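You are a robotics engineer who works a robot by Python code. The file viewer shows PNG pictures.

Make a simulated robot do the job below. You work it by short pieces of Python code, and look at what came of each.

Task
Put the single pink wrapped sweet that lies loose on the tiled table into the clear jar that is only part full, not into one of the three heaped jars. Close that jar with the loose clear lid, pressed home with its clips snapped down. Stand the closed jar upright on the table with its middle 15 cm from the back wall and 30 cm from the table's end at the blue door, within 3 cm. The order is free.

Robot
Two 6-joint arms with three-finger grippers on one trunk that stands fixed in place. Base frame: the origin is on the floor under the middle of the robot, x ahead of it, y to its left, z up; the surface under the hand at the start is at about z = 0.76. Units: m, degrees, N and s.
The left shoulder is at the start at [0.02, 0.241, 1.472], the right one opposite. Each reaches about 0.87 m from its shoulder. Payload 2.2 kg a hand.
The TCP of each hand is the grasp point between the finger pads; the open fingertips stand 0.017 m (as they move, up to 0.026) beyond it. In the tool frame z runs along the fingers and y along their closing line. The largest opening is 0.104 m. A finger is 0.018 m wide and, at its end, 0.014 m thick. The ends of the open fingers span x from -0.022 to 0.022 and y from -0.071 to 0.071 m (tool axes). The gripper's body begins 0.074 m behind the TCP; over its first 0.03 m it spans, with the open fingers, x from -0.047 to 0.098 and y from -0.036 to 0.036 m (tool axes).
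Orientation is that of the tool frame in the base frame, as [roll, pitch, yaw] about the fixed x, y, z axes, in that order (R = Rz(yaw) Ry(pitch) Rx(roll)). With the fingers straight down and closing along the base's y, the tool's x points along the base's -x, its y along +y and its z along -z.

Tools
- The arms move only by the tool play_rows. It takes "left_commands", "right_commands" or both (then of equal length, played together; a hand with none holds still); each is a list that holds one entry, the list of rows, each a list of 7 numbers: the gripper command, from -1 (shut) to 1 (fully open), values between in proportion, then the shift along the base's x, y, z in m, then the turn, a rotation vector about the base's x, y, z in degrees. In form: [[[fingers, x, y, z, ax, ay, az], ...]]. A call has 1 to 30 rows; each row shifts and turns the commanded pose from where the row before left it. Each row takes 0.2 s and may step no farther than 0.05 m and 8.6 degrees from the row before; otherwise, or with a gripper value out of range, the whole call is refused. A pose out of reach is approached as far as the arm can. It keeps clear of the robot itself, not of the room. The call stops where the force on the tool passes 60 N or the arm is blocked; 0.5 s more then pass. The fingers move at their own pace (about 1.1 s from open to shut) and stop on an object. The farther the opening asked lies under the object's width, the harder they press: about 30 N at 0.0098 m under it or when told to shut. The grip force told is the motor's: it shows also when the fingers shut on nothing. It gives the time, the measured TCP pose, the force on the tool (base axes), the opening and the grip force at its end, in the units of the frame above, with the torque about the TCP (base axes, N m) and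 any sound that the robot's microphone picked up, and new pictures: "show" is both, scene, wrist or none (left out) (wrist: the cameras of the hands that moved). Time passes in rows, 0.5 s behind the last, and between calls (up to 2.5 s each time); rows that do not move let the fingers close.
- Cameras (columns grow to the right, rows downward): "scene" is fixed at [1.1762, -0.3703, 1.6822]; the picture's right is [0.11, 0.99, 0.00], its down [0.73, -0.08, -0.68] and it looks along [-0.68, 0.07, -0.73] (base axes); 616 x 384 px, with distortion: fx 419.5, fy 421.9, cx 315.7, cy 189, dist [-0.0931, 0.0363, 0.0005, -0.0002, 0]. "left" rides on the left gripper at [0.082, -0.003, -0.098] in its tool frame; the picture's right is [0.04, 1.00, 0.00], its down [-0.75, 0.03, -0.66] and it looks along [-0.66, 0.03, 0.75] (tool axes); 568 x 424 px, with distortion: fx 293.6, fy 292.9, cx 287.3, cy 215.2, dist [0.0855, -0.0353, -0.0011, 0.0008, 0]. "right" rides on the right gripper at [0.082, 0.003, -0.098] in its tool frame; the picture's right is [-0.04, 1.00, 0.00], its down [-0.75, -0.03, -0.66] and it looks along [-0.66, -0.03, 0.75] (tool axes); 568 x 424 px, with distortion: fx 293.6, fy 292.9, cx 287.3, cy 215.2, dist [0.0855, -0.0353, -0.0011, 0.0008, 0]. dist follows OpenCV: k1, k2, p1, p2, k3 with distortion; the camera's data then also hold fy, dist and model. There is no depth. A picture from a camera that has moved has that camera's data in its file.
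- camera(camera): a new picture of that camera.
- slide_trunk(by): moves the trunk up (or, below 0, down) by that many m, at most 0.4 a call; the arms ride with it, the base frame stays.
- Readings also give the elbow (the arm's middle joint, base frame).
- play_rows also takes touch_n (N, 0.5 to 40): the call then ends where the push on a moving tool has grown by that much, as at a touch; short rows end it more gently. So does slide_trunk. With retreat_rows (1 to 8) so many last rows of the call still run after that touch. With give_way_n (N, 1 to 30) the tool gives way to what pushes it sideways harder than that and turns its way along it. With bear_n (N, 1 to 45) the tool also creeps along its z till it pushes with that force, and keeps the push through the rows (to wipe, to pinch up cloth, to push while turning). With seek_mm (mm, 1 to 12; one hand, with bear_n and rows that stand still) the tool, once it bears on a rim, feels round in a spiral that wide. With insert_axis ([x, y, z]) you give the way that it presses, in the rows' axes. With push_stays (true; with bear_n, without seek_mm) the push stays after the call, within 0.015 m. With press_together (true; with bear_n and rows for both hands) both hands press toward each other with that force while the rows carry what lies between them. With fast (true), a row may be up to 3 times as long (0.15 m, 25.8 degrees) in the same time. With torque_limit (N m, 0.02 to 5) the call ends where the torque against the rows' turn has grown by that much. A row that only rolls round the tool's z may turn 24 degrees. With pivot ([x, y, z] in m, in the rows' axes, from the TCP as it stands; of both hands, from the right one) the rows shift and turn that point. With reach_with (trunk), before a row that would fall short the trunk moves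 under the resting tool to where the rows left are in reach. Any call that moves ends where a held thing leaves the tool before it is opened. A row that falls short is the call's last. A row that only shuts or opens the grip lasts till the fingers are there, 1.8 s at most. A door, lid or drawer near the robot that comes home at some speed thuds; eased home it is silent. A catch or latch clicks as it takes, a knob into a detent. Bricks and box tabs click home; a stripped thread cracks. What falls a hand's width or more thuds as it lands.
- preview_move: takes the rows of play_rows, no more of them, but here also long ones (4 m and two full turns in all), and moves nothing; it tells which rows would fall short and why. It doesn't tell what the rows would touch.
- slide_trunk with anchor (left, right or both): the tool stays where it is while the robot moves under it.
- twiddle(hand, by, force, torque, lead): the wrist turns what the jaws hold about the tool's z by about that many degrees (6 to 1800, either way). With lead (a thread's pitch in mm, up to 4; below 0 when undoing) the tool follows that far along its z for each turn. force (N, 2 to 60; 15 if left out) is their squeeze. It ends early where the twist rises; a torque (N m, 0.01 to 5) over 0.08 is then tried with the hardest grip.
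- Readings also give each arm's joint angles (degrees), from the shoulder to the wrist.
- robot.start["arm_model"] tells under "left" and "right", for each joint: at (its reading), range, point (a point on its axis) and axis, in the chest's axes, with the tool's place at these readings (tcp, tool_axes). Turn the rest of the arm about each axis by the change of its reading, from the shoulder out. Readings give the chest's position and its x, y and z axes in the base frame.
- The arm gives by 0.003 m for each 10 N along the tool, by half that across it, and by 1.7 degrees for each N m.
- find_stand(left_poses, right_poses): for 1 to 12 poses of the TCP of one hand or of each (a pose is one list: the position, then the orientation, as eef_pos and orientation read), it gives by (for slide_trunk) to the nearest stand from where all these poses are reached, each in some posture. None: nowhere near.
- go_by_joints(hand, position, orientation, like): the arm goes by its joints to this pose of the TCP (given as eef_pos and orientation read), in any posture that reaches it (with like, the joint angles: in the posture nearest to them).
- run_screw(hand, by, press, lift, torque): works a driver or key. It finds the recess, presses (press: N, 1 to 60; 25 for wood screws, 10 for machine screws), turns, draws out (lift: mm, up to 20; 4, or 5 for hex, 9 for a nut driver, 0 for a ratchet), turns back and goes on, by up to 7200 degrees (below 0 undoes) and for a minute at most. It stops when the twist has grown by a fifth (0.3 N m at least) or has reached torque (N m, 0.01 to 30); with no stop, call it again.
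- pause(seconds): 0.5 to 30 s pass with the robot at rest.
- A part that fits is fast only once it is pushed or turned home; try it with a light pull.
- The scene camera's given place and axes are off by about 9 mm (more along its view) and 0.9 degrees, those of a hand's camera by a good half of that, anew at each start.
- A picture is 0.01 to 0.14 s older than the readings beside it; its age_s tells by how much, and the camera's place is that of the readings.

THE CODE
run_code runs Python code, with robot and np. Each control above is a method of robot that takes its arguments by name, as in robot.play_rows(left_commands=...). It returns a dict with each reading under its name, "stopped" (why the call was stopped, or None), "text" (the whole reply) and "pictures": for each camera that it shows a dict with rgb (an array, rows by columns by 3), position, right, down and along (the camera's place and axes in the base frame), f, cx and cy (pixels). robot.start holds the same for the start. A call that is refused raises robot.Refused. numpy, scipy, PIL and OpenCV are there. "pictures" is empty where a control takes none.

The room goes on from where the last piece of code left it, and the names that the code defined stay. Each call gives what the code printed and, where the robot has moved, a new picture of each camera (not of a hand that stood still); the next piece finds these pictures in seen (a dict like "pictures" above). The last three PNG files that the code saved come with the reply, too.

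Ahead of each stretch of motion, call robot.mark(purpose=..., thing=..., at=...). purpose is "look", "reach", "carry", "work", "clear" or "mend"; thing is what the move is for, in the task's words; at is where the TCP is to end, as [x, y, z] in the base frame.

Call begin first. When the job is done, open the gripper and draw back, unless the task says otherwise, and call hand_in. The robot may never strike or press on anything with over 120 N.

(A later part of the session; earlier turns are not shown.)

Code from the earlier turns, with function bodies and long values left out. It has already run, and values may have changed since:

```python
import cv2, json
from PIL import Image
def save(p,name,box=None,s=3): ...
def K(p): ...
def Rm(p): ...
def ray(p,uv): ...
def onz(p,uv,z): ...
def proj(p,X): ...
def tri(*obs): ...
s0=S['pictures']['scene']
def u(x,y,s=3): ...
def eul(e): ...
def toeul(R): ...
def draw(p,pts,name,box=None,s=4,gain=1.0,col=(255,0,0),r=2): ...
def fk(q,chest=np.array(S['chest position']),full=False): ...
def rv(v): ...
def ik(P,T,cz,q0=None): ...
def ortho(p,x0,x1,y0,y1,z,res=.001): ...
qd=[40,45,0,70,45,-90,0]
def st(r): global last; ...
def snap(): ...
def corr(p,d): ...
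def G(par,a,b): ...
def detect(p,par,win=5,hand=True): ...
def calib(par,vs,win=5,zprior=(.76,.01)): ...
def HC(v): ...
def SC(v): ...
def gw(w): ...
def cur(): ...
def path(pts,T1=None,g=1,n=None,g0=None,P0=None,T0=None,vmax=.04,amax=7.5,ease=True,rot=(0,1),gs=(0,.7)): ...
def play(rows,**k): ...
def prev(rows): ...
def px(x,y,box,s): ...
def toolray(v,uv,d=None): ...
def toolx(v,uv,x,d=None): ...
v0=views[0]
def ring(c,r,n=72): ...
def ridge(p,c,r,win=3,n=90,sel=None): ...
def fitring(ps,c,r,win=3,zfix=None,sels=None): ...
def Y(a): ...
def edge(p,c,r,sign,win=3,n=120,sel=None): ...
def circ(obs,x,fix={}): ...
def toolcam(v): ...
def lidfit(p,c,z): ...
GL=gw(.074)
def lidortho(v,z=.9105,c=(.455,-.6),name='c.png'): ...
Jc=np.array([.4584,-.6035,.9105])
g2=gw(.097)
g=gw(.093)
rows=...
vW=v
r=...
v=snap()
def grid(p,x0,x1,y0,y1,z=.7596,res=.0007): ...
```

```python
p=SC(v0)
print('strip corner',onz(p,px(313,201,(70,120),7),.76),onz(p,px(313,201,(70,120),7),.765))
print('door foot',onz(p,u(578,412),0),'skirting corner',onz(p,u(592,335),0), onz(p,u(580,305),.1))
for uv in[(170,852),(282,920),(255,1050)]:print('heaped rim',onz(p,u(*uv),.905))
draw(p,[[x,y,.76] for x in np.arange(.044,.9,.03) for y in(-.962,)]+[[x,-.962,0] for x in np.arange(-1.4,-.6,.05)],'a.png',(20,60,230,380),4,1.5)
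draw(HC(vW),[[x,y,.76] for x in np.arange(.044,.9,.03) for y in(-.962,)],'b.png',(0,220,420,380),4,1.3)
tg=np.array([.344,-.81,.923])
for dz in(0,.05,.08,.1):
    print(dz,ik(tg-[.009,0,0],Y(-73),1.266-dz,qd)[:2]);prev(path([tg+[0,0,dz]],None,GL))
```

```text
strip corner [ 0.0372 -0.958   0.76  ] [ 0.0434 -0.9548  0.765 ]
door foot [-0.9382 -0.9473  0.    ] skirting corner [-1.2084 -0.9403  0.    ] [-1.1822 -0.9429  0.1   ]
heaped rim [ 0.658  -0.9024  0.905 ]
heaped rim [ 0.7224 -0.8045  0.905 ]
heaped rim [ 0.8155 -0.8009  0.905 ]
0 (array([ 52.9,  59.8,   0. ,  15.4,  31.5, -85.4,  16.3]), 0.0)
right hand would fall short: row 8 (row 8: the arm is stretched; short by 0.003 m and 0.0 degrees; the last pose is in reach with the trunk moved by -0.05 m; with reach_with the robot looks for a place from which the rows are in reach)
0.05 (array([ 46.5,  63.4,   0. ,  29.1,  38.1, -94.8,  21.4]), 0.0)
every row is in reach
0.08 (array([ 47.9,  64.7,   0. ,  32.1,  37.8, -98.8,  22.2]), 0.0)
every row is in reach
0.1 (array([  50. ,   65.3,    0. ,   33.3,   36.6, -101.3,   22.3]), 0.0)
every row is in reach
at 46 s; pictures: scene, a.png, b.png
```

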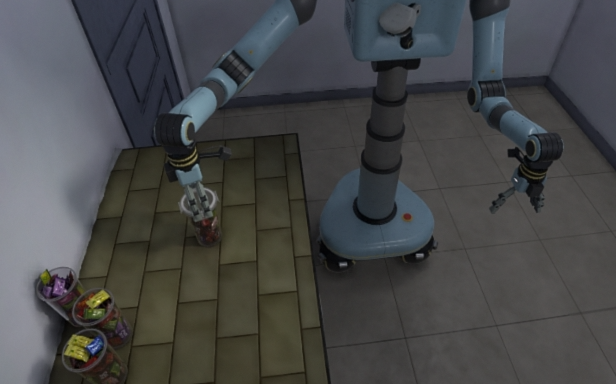

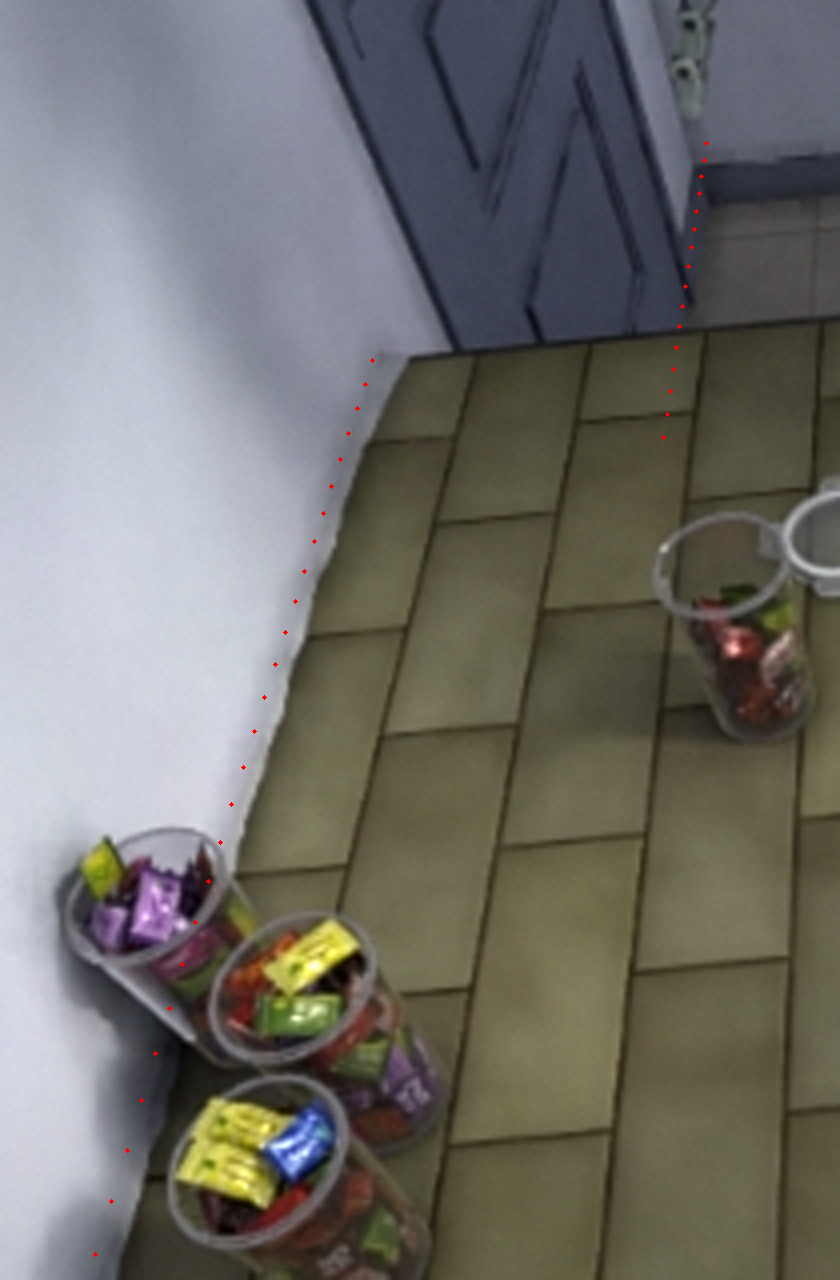

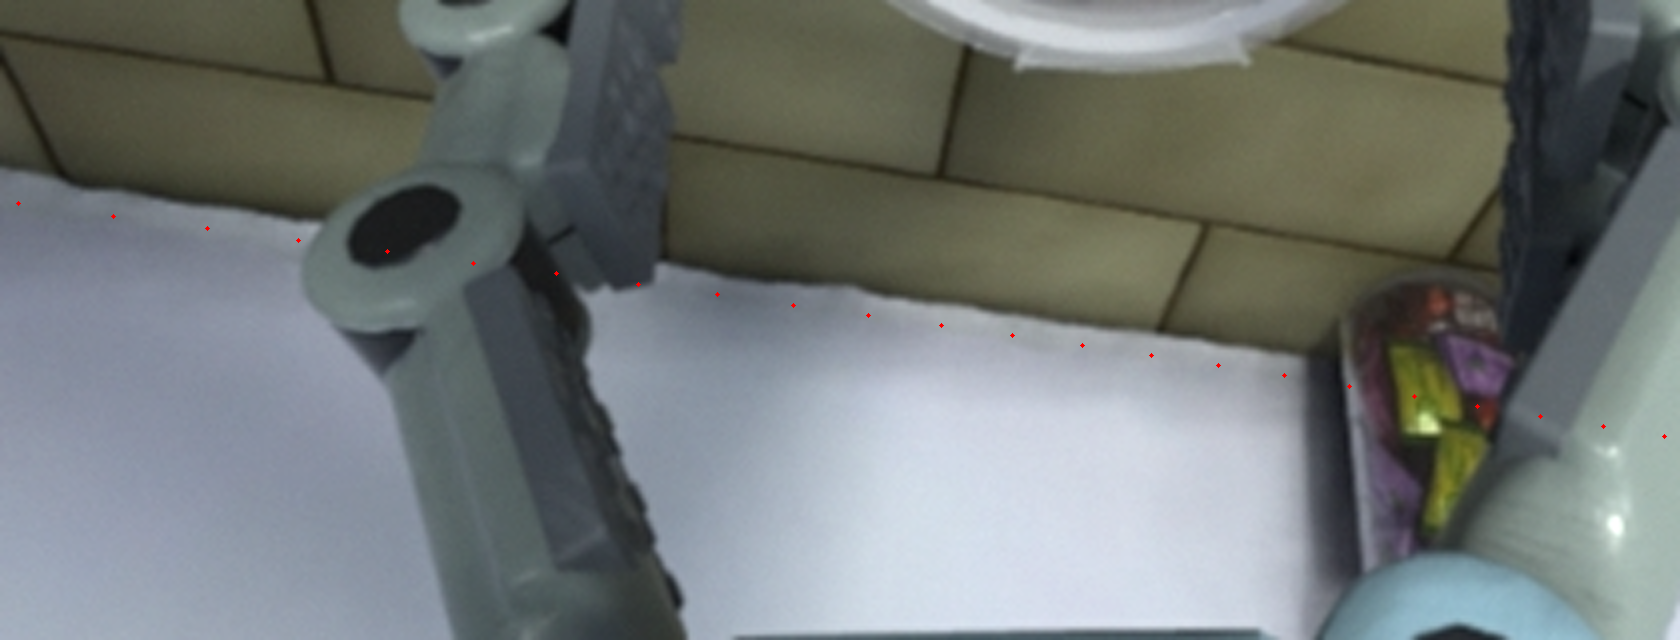

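```python
tg=np.array([.344,-.803,.923])
robot.mark(purpose='carry',thing='closed jar',at=list(tg))
r=play([[GL,0,0,.003,0,0,0],[GL,0,0,.005,0,0,0],[GL,0,0,.006,0,0,0]]);v=snap()
draw(HC(v),None,'a.png',(110,30,450,290),5,1.6)
draw(SC(v),None,'b.png',(160,135,270,255),8,1.5)
P=cur()[0]
rowsT=path([P+[-.005,-.01,.018],tg+[.01,.02,.04],tg+[0,0,.008]],None,GL,n=12)
prev(rowsT+[[GL,0,0,-.011,0,0,0]])
```

```text
{'stopped': None, 'clock': 46.8, 'right_eef_pos': [0.4583, -0.6035, 0.936], 'right_orientation': [179.8, -0.2, 106.9], 'right_ft_force': [-0.8, 0.4, -1.2], 'right_ft_torque': [0.04, 0.02, -0.03], 'right_grip_width': 0.0894, 'right_gripper_force': 29.4, 'right_joint angles': [30.8, 49.4, 0.0, 70.5, 43.9, -105.5, 57.9], 'chest position': [0.0092, -0.0006, 1.2662]}
["right joints allow a turn about the tool's z of: [110.0, -230.0]"]
every row is in reach
at 47 s; pictures: scene, right, a.png, b.png
```

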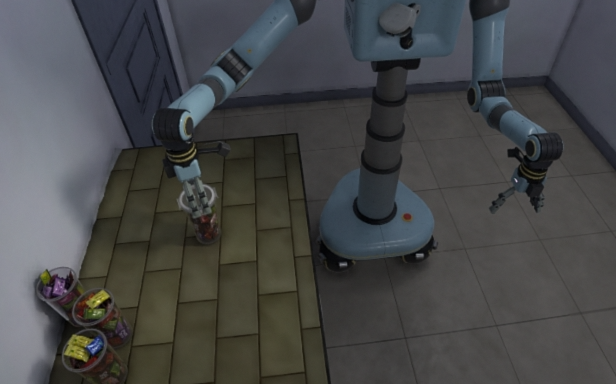

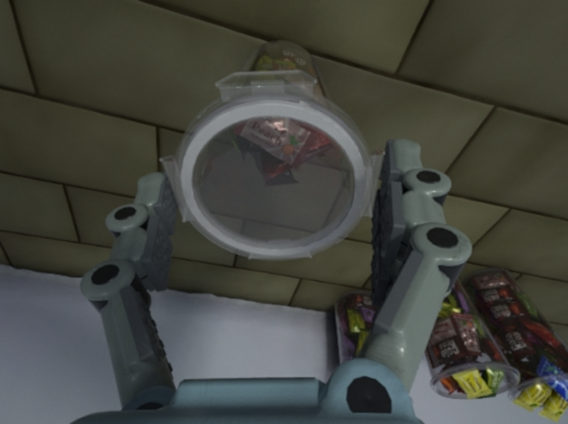

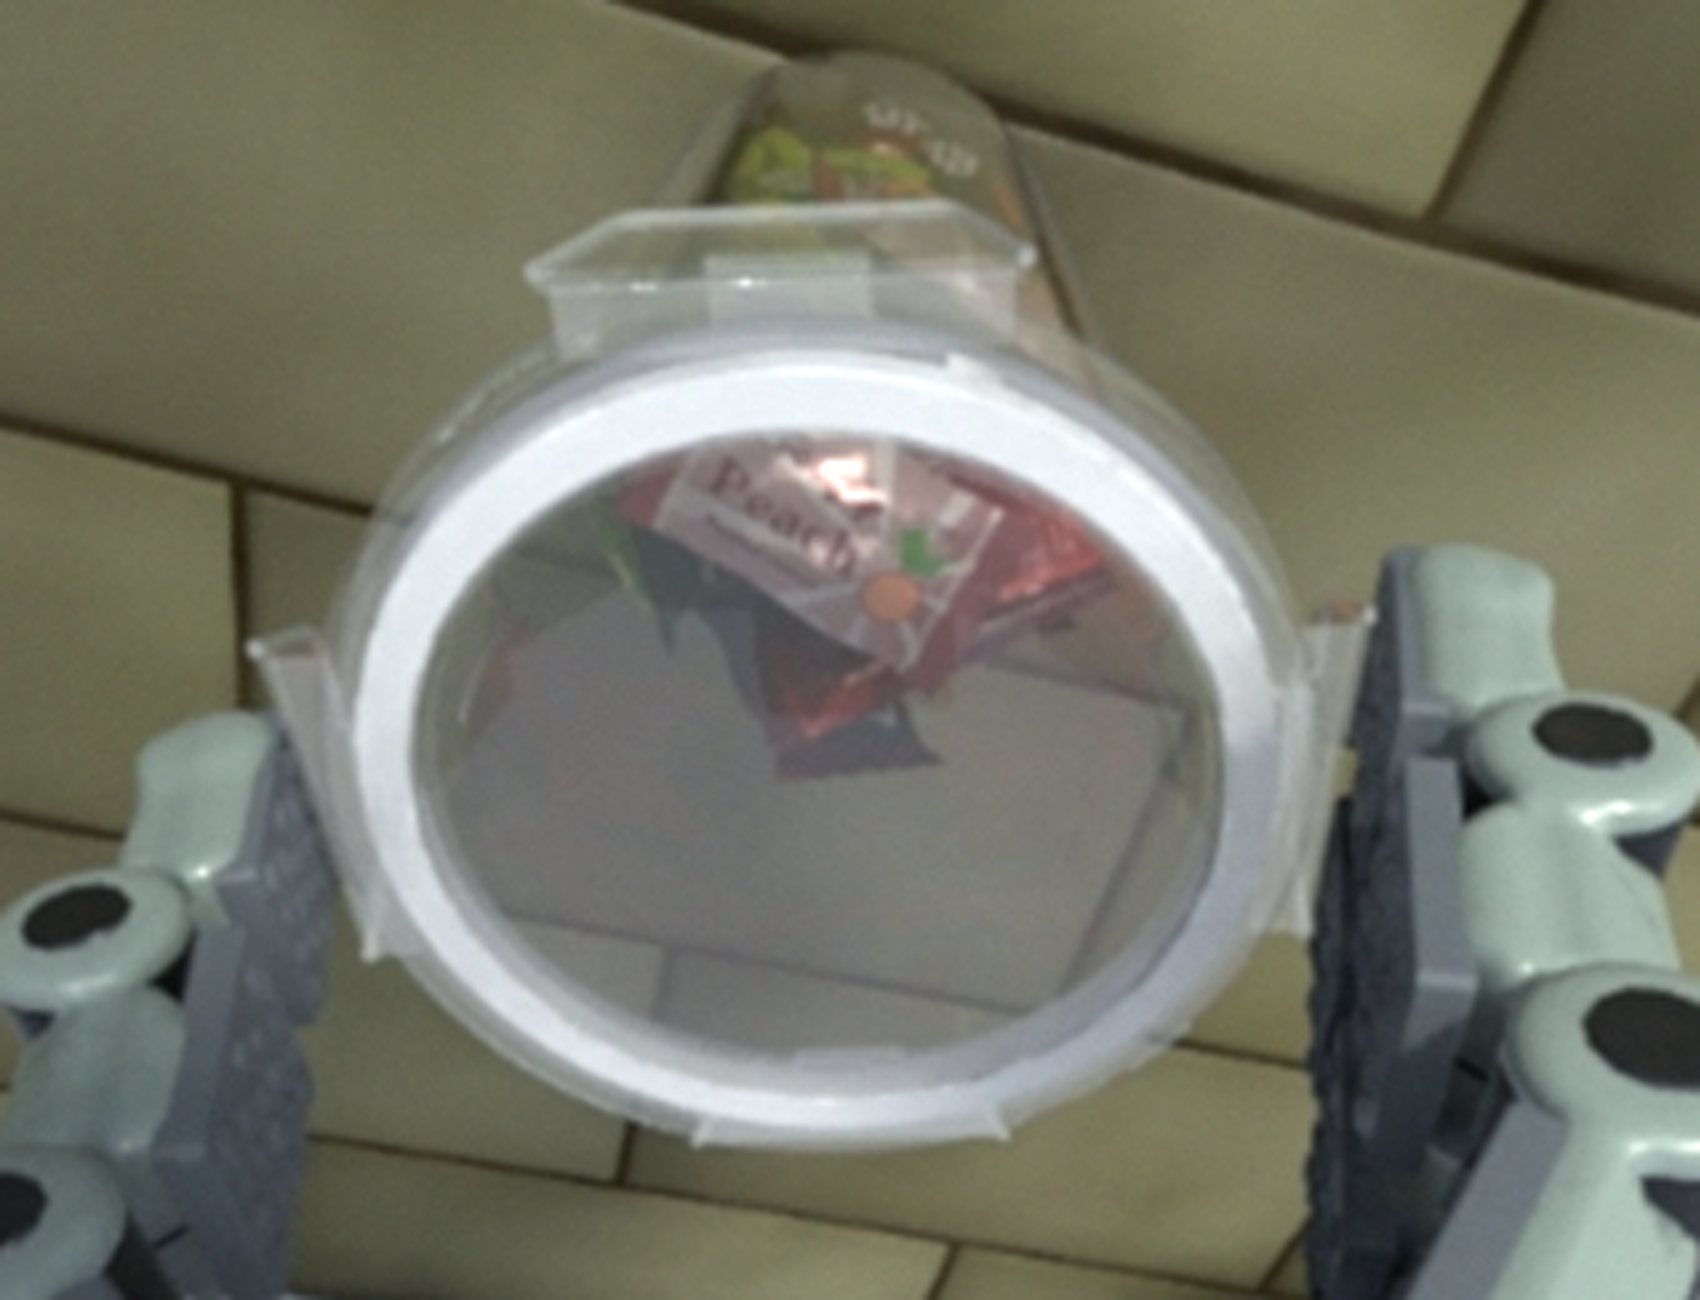

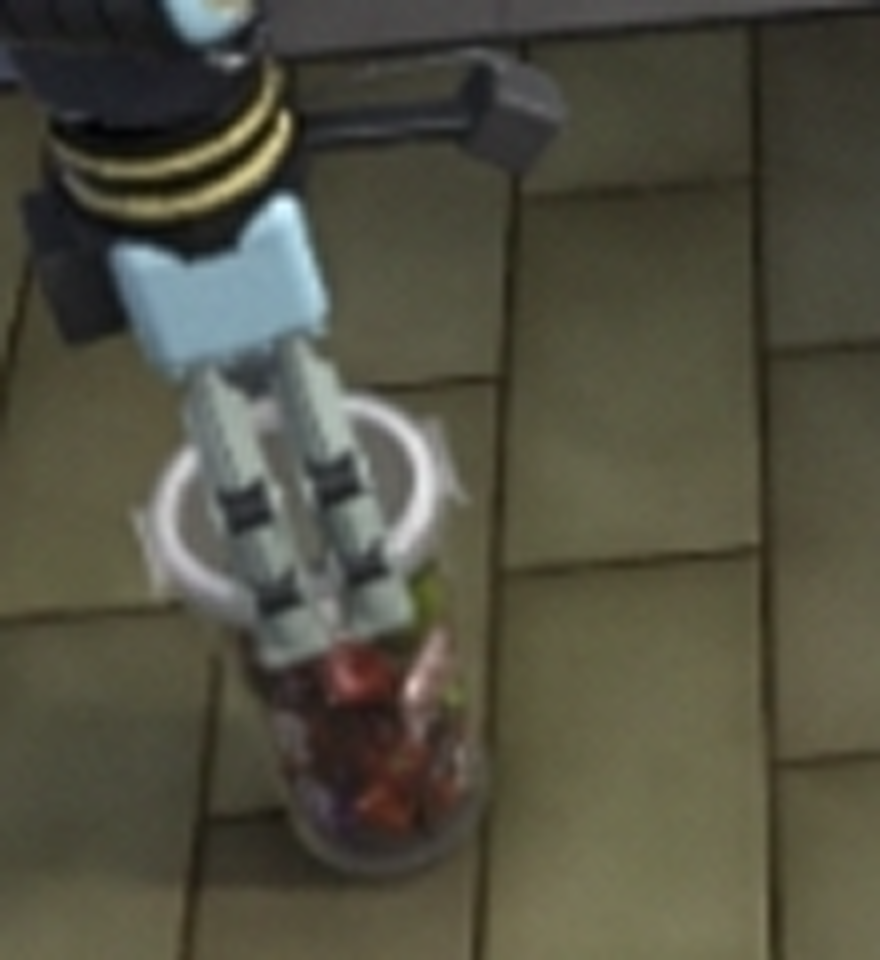

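```python
r=play(rowsT)
if not r['stopped']:
    r=play([[GL,0,0,-.003,0,0,0]]*4,touch_n=3)
v=snap()
draw(HC(v),None,'a.png',(110,30,450,290),5,1.6)
draw(SC(v),ring([.344,-.803,.76],.033,24),'b.png',(100,110,210,230),8,1.5)
```

```text
{'stopped': None, 'clock': 49.9, 'right_eef_pos': [0.345, -0.8039, 0.9309], 'right_orientation': [179.8, -0.2, 107.0], 'right_ft_force': [-0.7, 0.2, -1.0], 'right_ft_torque': [0.02, 0.04, -0.01], 'right_grip_width': 0.0894, 'right_gripper_force': 29.2, 'right_joint angles': [45.0, 61.6, 0.0, 26.8, 40.1, -90.1, 21.4], 'chest position': [0.0092, -0.0008, 1.2662]}
["right joints allow a turn about the tool's z of: [150.0, -190.0]"]
{'stopped': "stopped in row 4 (right hand): the force on the tool changed by as much as was asked; the commanded pose now lies on the row's line, as far along as the tool got", 'clock': 51.4, 'right_eef_pos': [0.3437, -0.8034, 0.9234], 'right_orientation': [179.7, -0.3, 106.9], 'right_ft_force': [0.3, -0.2, -0.9], 'right_ft_torque': [0.08, -0.05, -0.02], 'right_grip_width': 0.0894, 'right_gripper_force': 29.4, 'right_joint angles': [46.2, 60.9, 0.0, 24.5, 38.9, -88.7, 20.4], 'chest position': [0.0092, -0.0006, 1.2662]}
["right joints allow a turn about the tool's z of: [150.0, -190.0]", "stopped in row 4 (right hand): the force on the tool changed by as much as was asked; the commanded pose now lies on the row's line, as far along as the tool got"]
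at 51 s; pictures: scene, right, a.png, b.png
```

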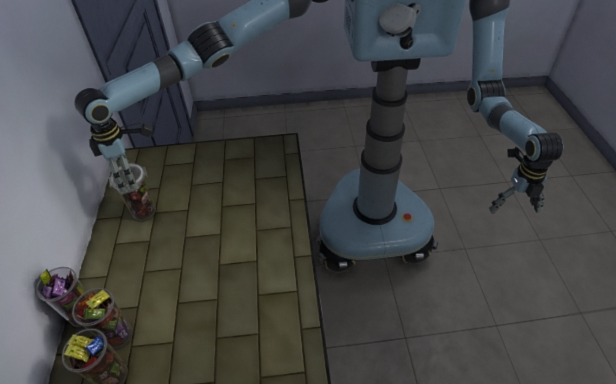

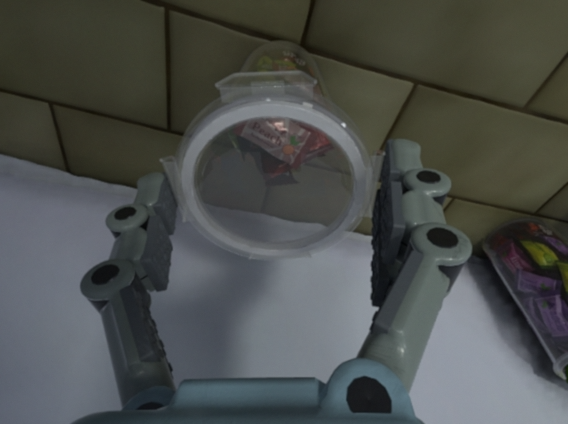

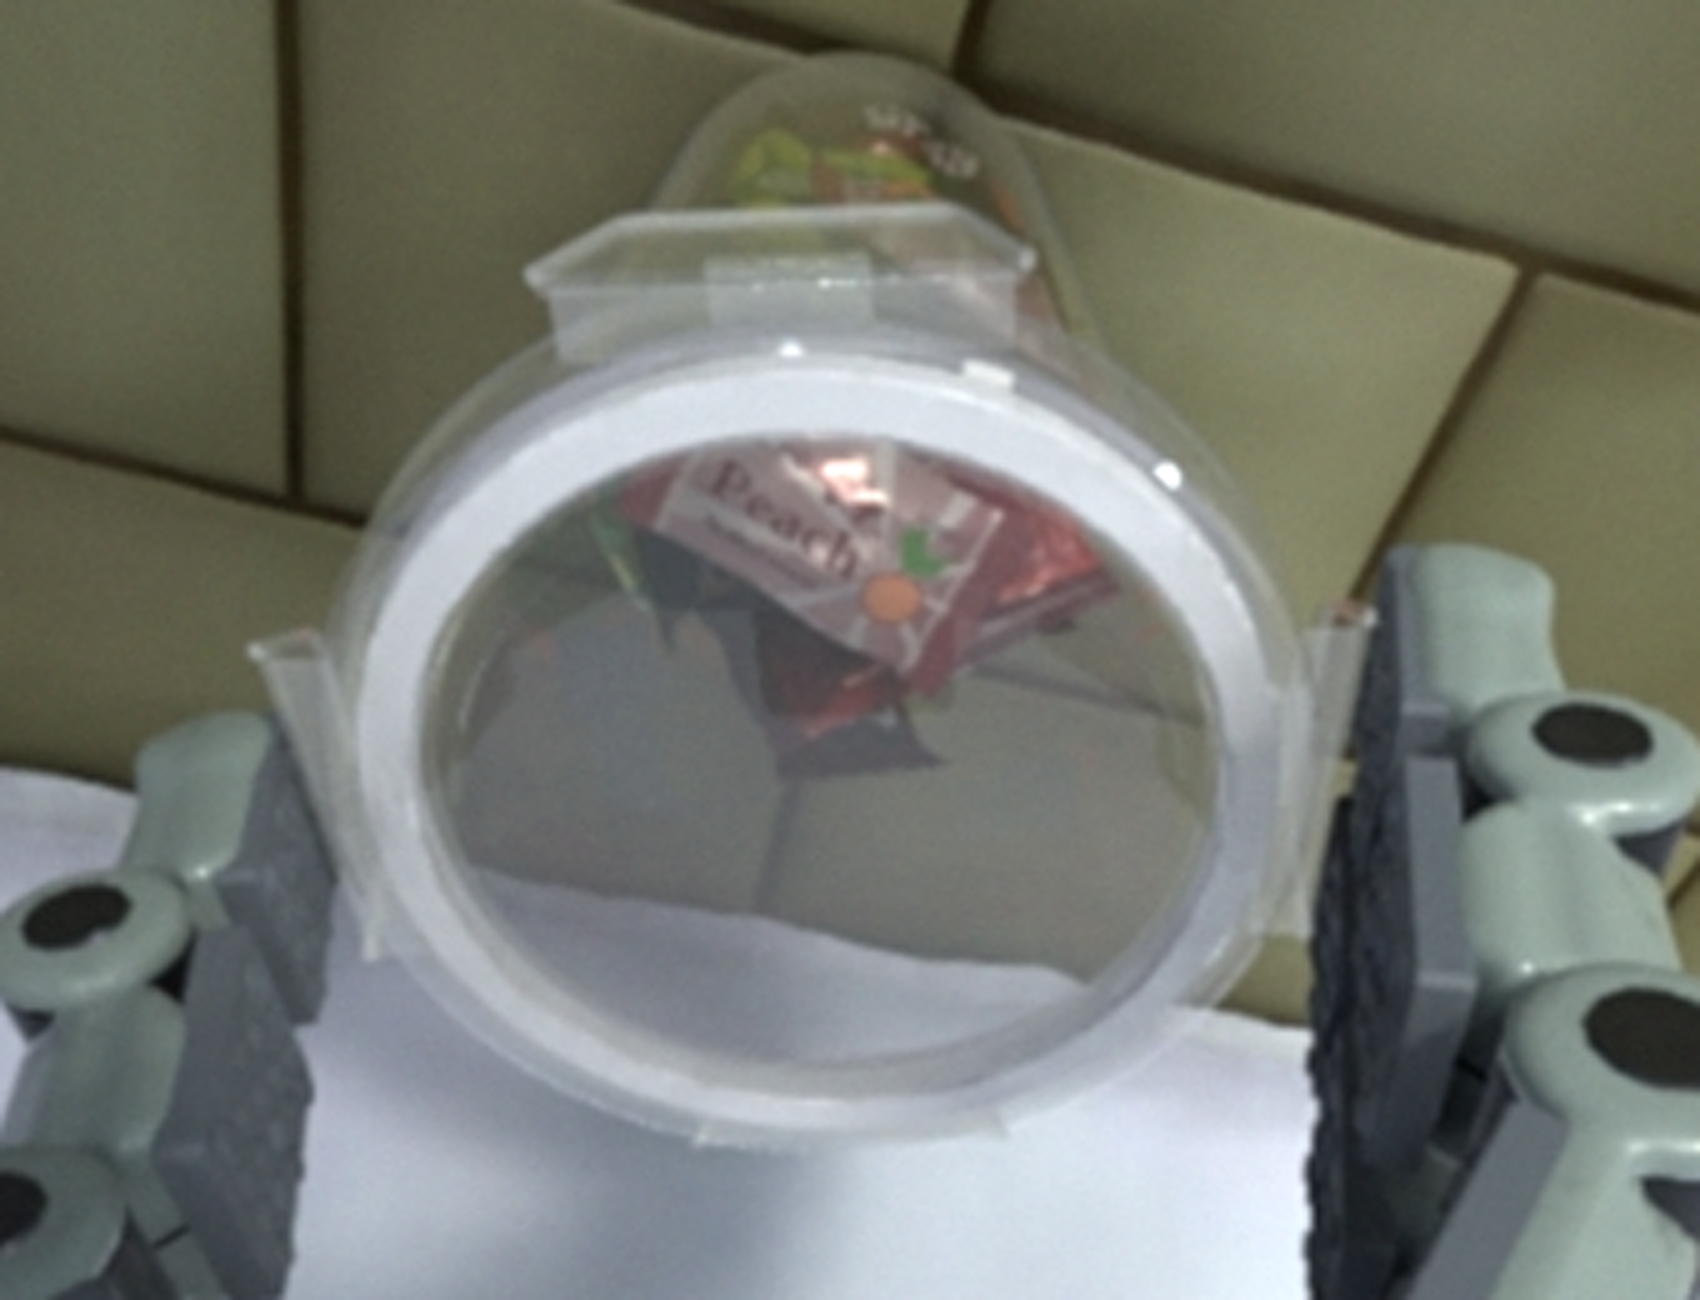

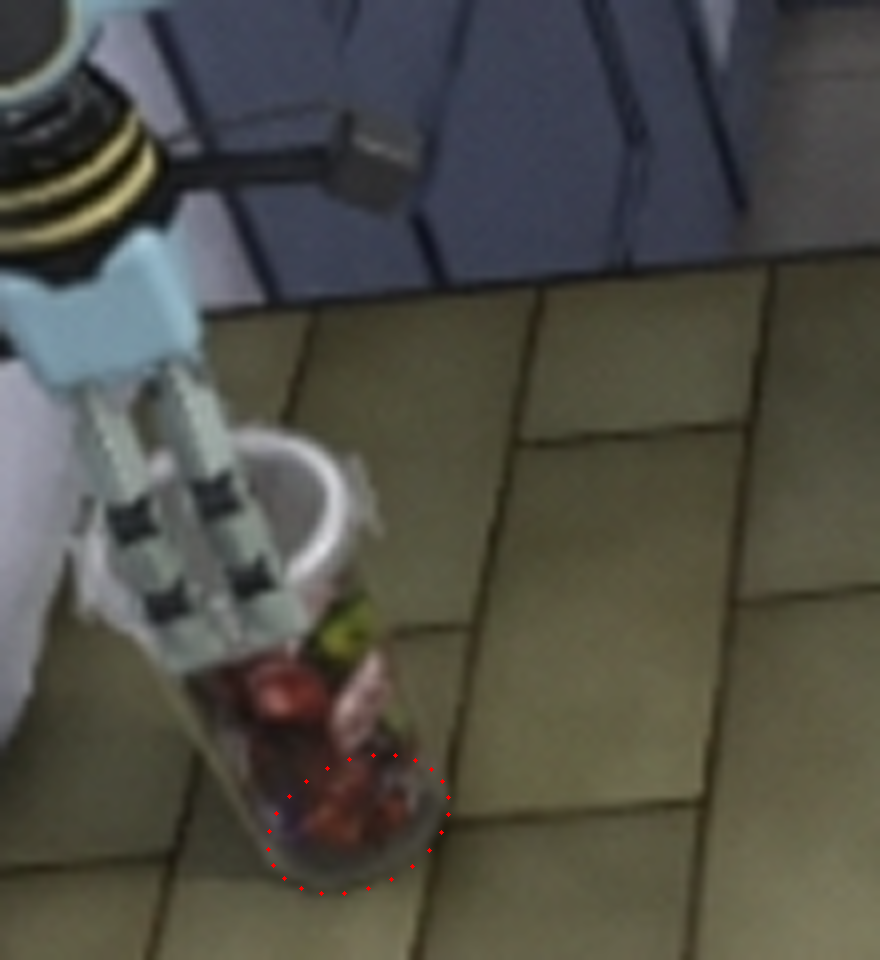

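```python
P=cur()[0];end=np.array([.39,-.70,1.0])
rows=[[1,0,0,0,0,0,0]]+path([P+[0,0,.05],P+[0,.005,.07],end],None,1,n=8)
prev(rows)
robot.mark(purpose='clear',thing='closed jar',at=list(end))
r=play(rows);v=snap()
F=fitring([SC(v)],np.array([.344,-.803,.9125]),.04,zfix=.9125);print(F,'from end',F[0][0]-.044,'from wall',F[0][1]+.954)
draw(HC(v),None,'a.png',(110,100,450,330),5,1.6)
draw(SC(v),None,'b.png',(95,145,175,230),11,1.6)
Image.fromarray(np.hstack([cv2.resize(x['rgb'][255:384,25:145],None,fx=5,fy=5,interpolation=cv2.INTER_CUBIC) for x in(s0,v['s'])])).save('c.png')
```

```text
every row is in reach
{'stopped': None, 'clock': 53.9, 'right_eef_pos': [0.3901, -0.6966, 0.9986], 'right_orientation': [179.8, -0.2, 106.9], 'right_ft_force': [-0.1, 0.8, -0.3], 'right_ft_torque': [0.01, 0.03, 0.01], 'right_grip_width': 0.1042, 'right_gripper_force': 0.1, 'right_joint angles': [25.3, 67.0, 0.0, 66.9, 60.3, -103.1, 51.3], 'chest position': [0.0093, -0.0006, 1.2662]}
["right joints allow a turn about the tool's z of: [120.0, -220.0]"]
(array([ 0.3423, -0.8034,  0.9125,  0.04  ]), 90, np.float64(0.31)) from end 0.29827023728878 from wall 0.15060213726664773
at 54 s; pictures: scene, right, a.png, b.png, c.png
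```

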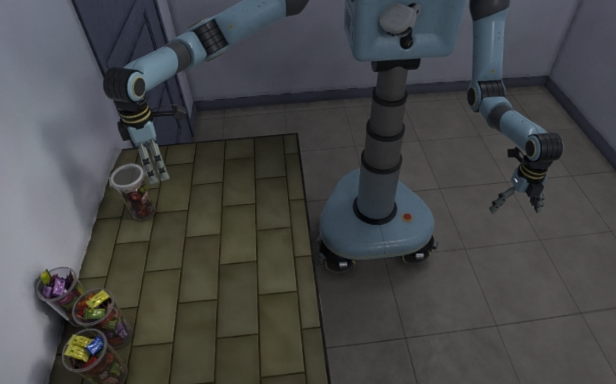

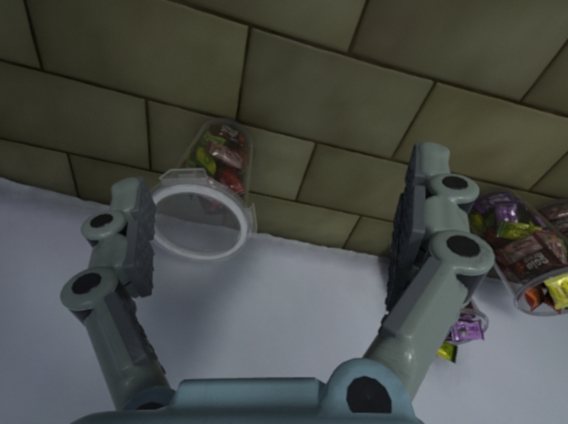

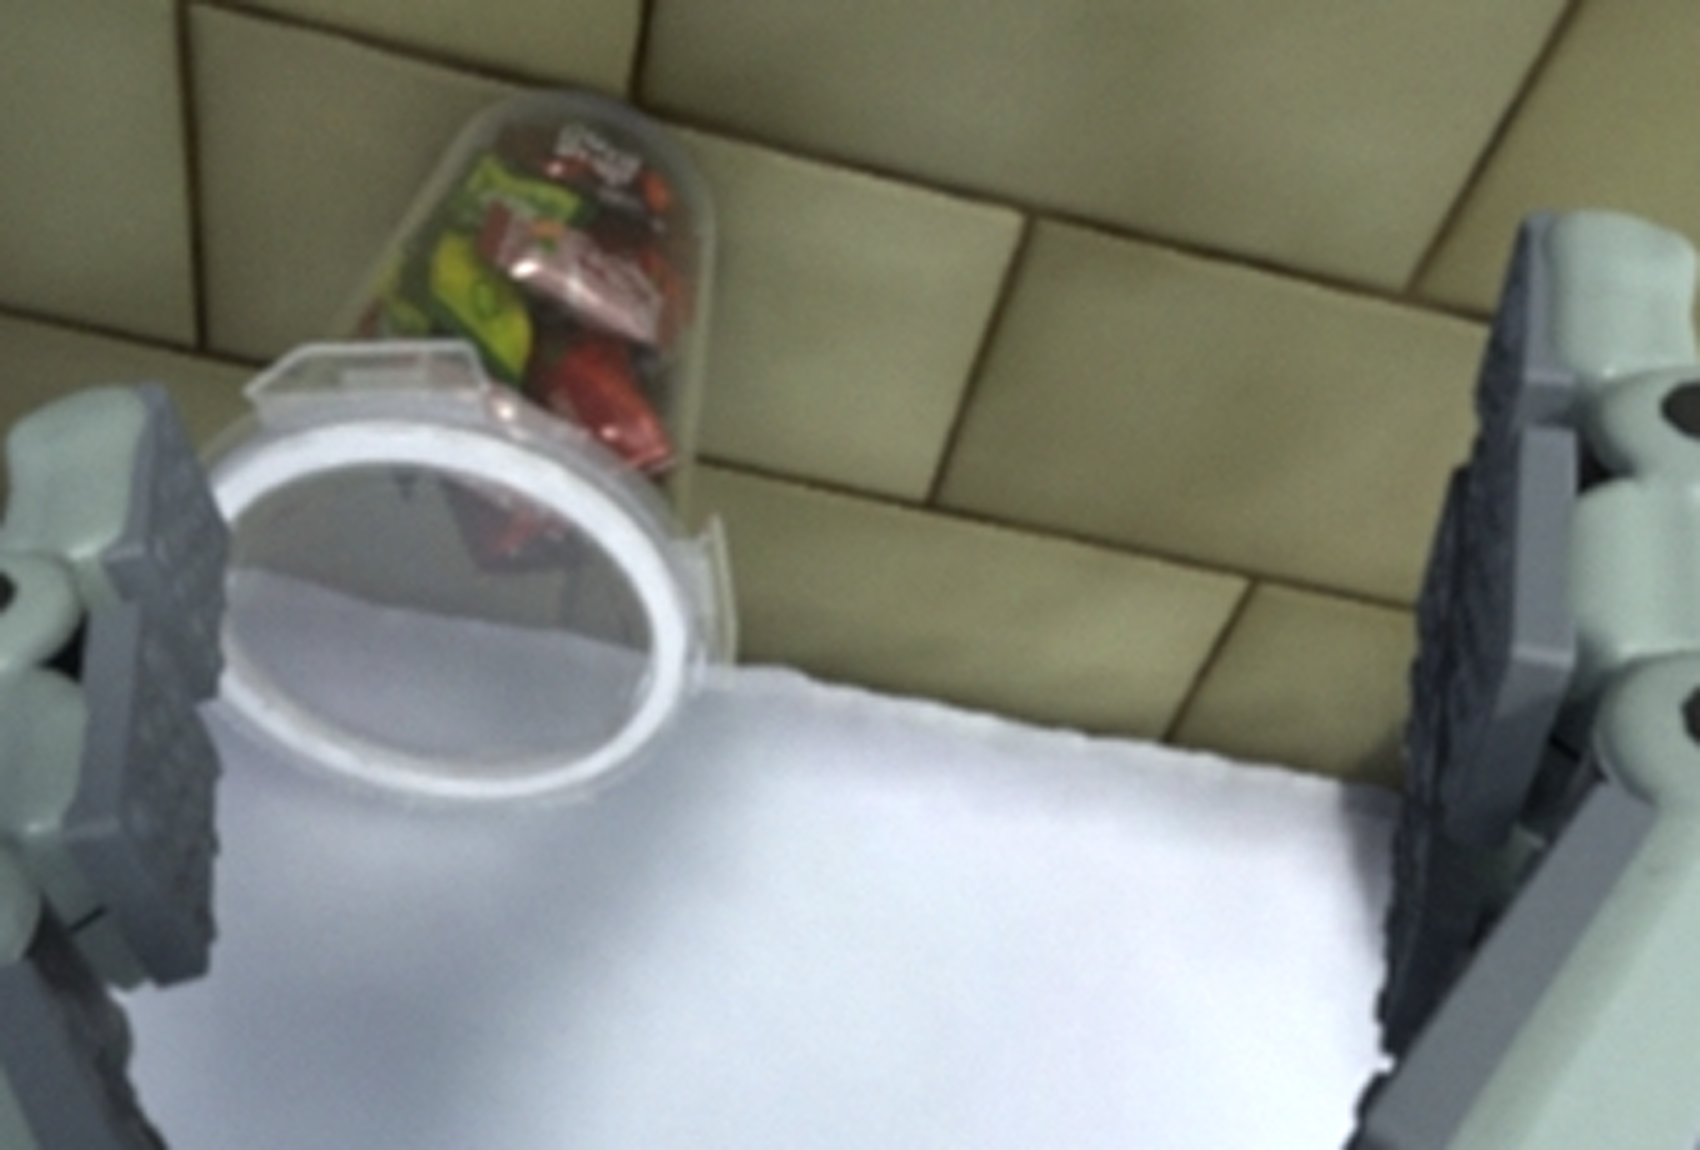

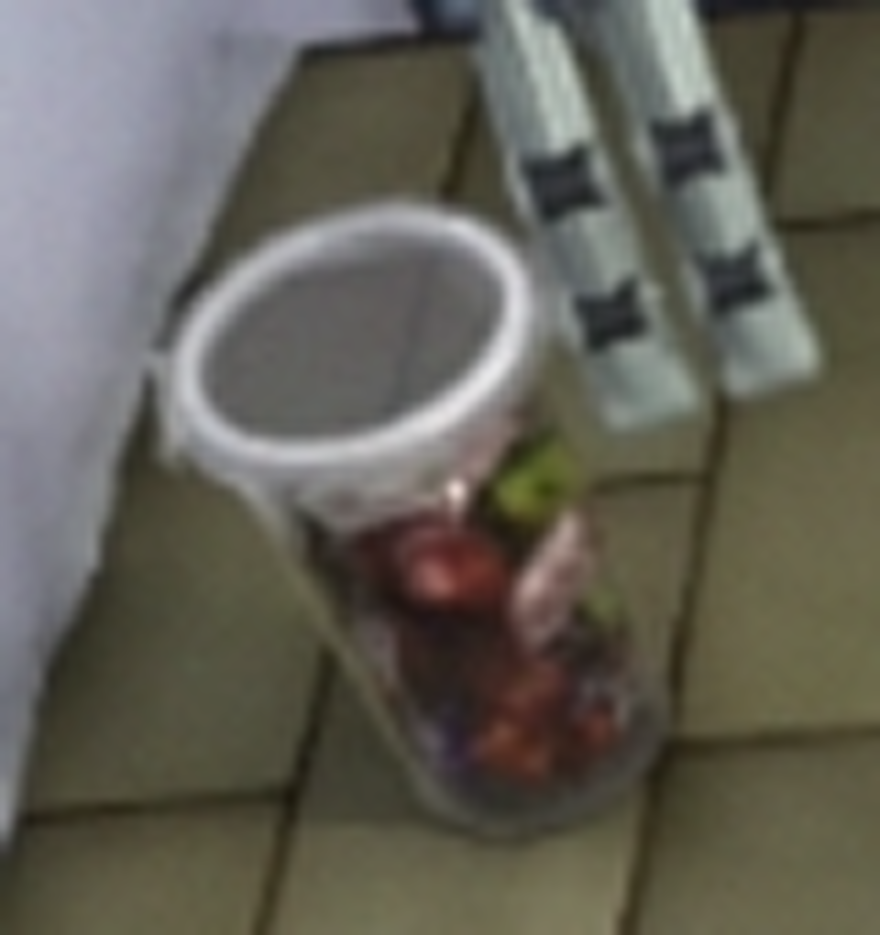

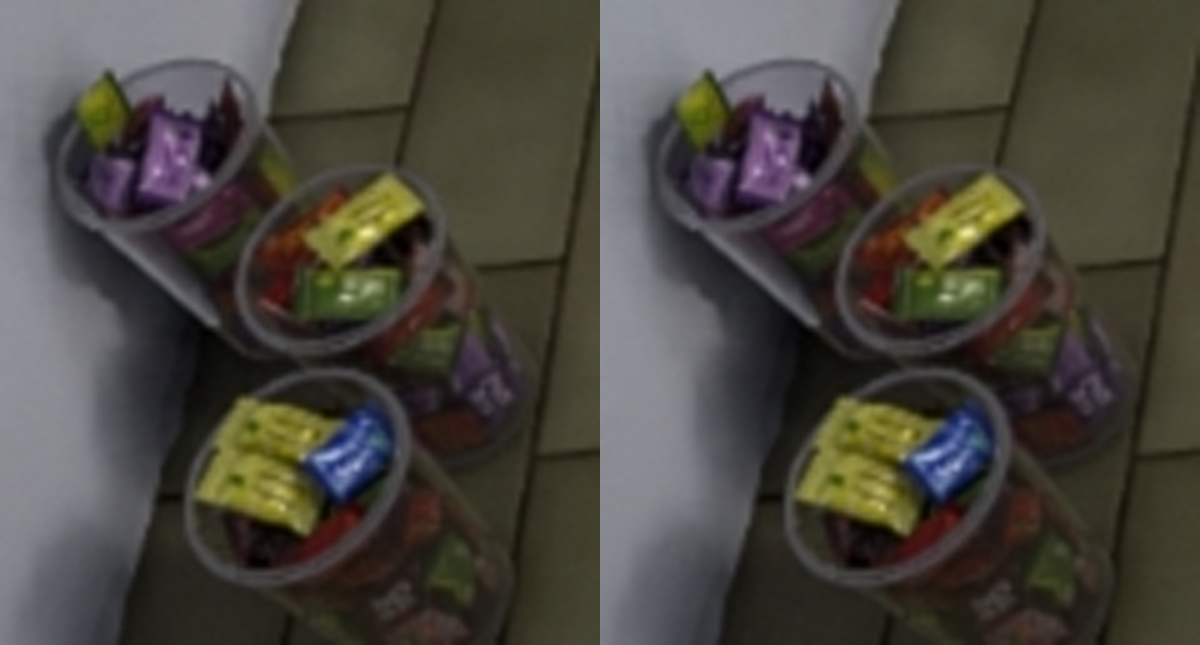

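Request:
hand_in()

```text
Handed in.
```

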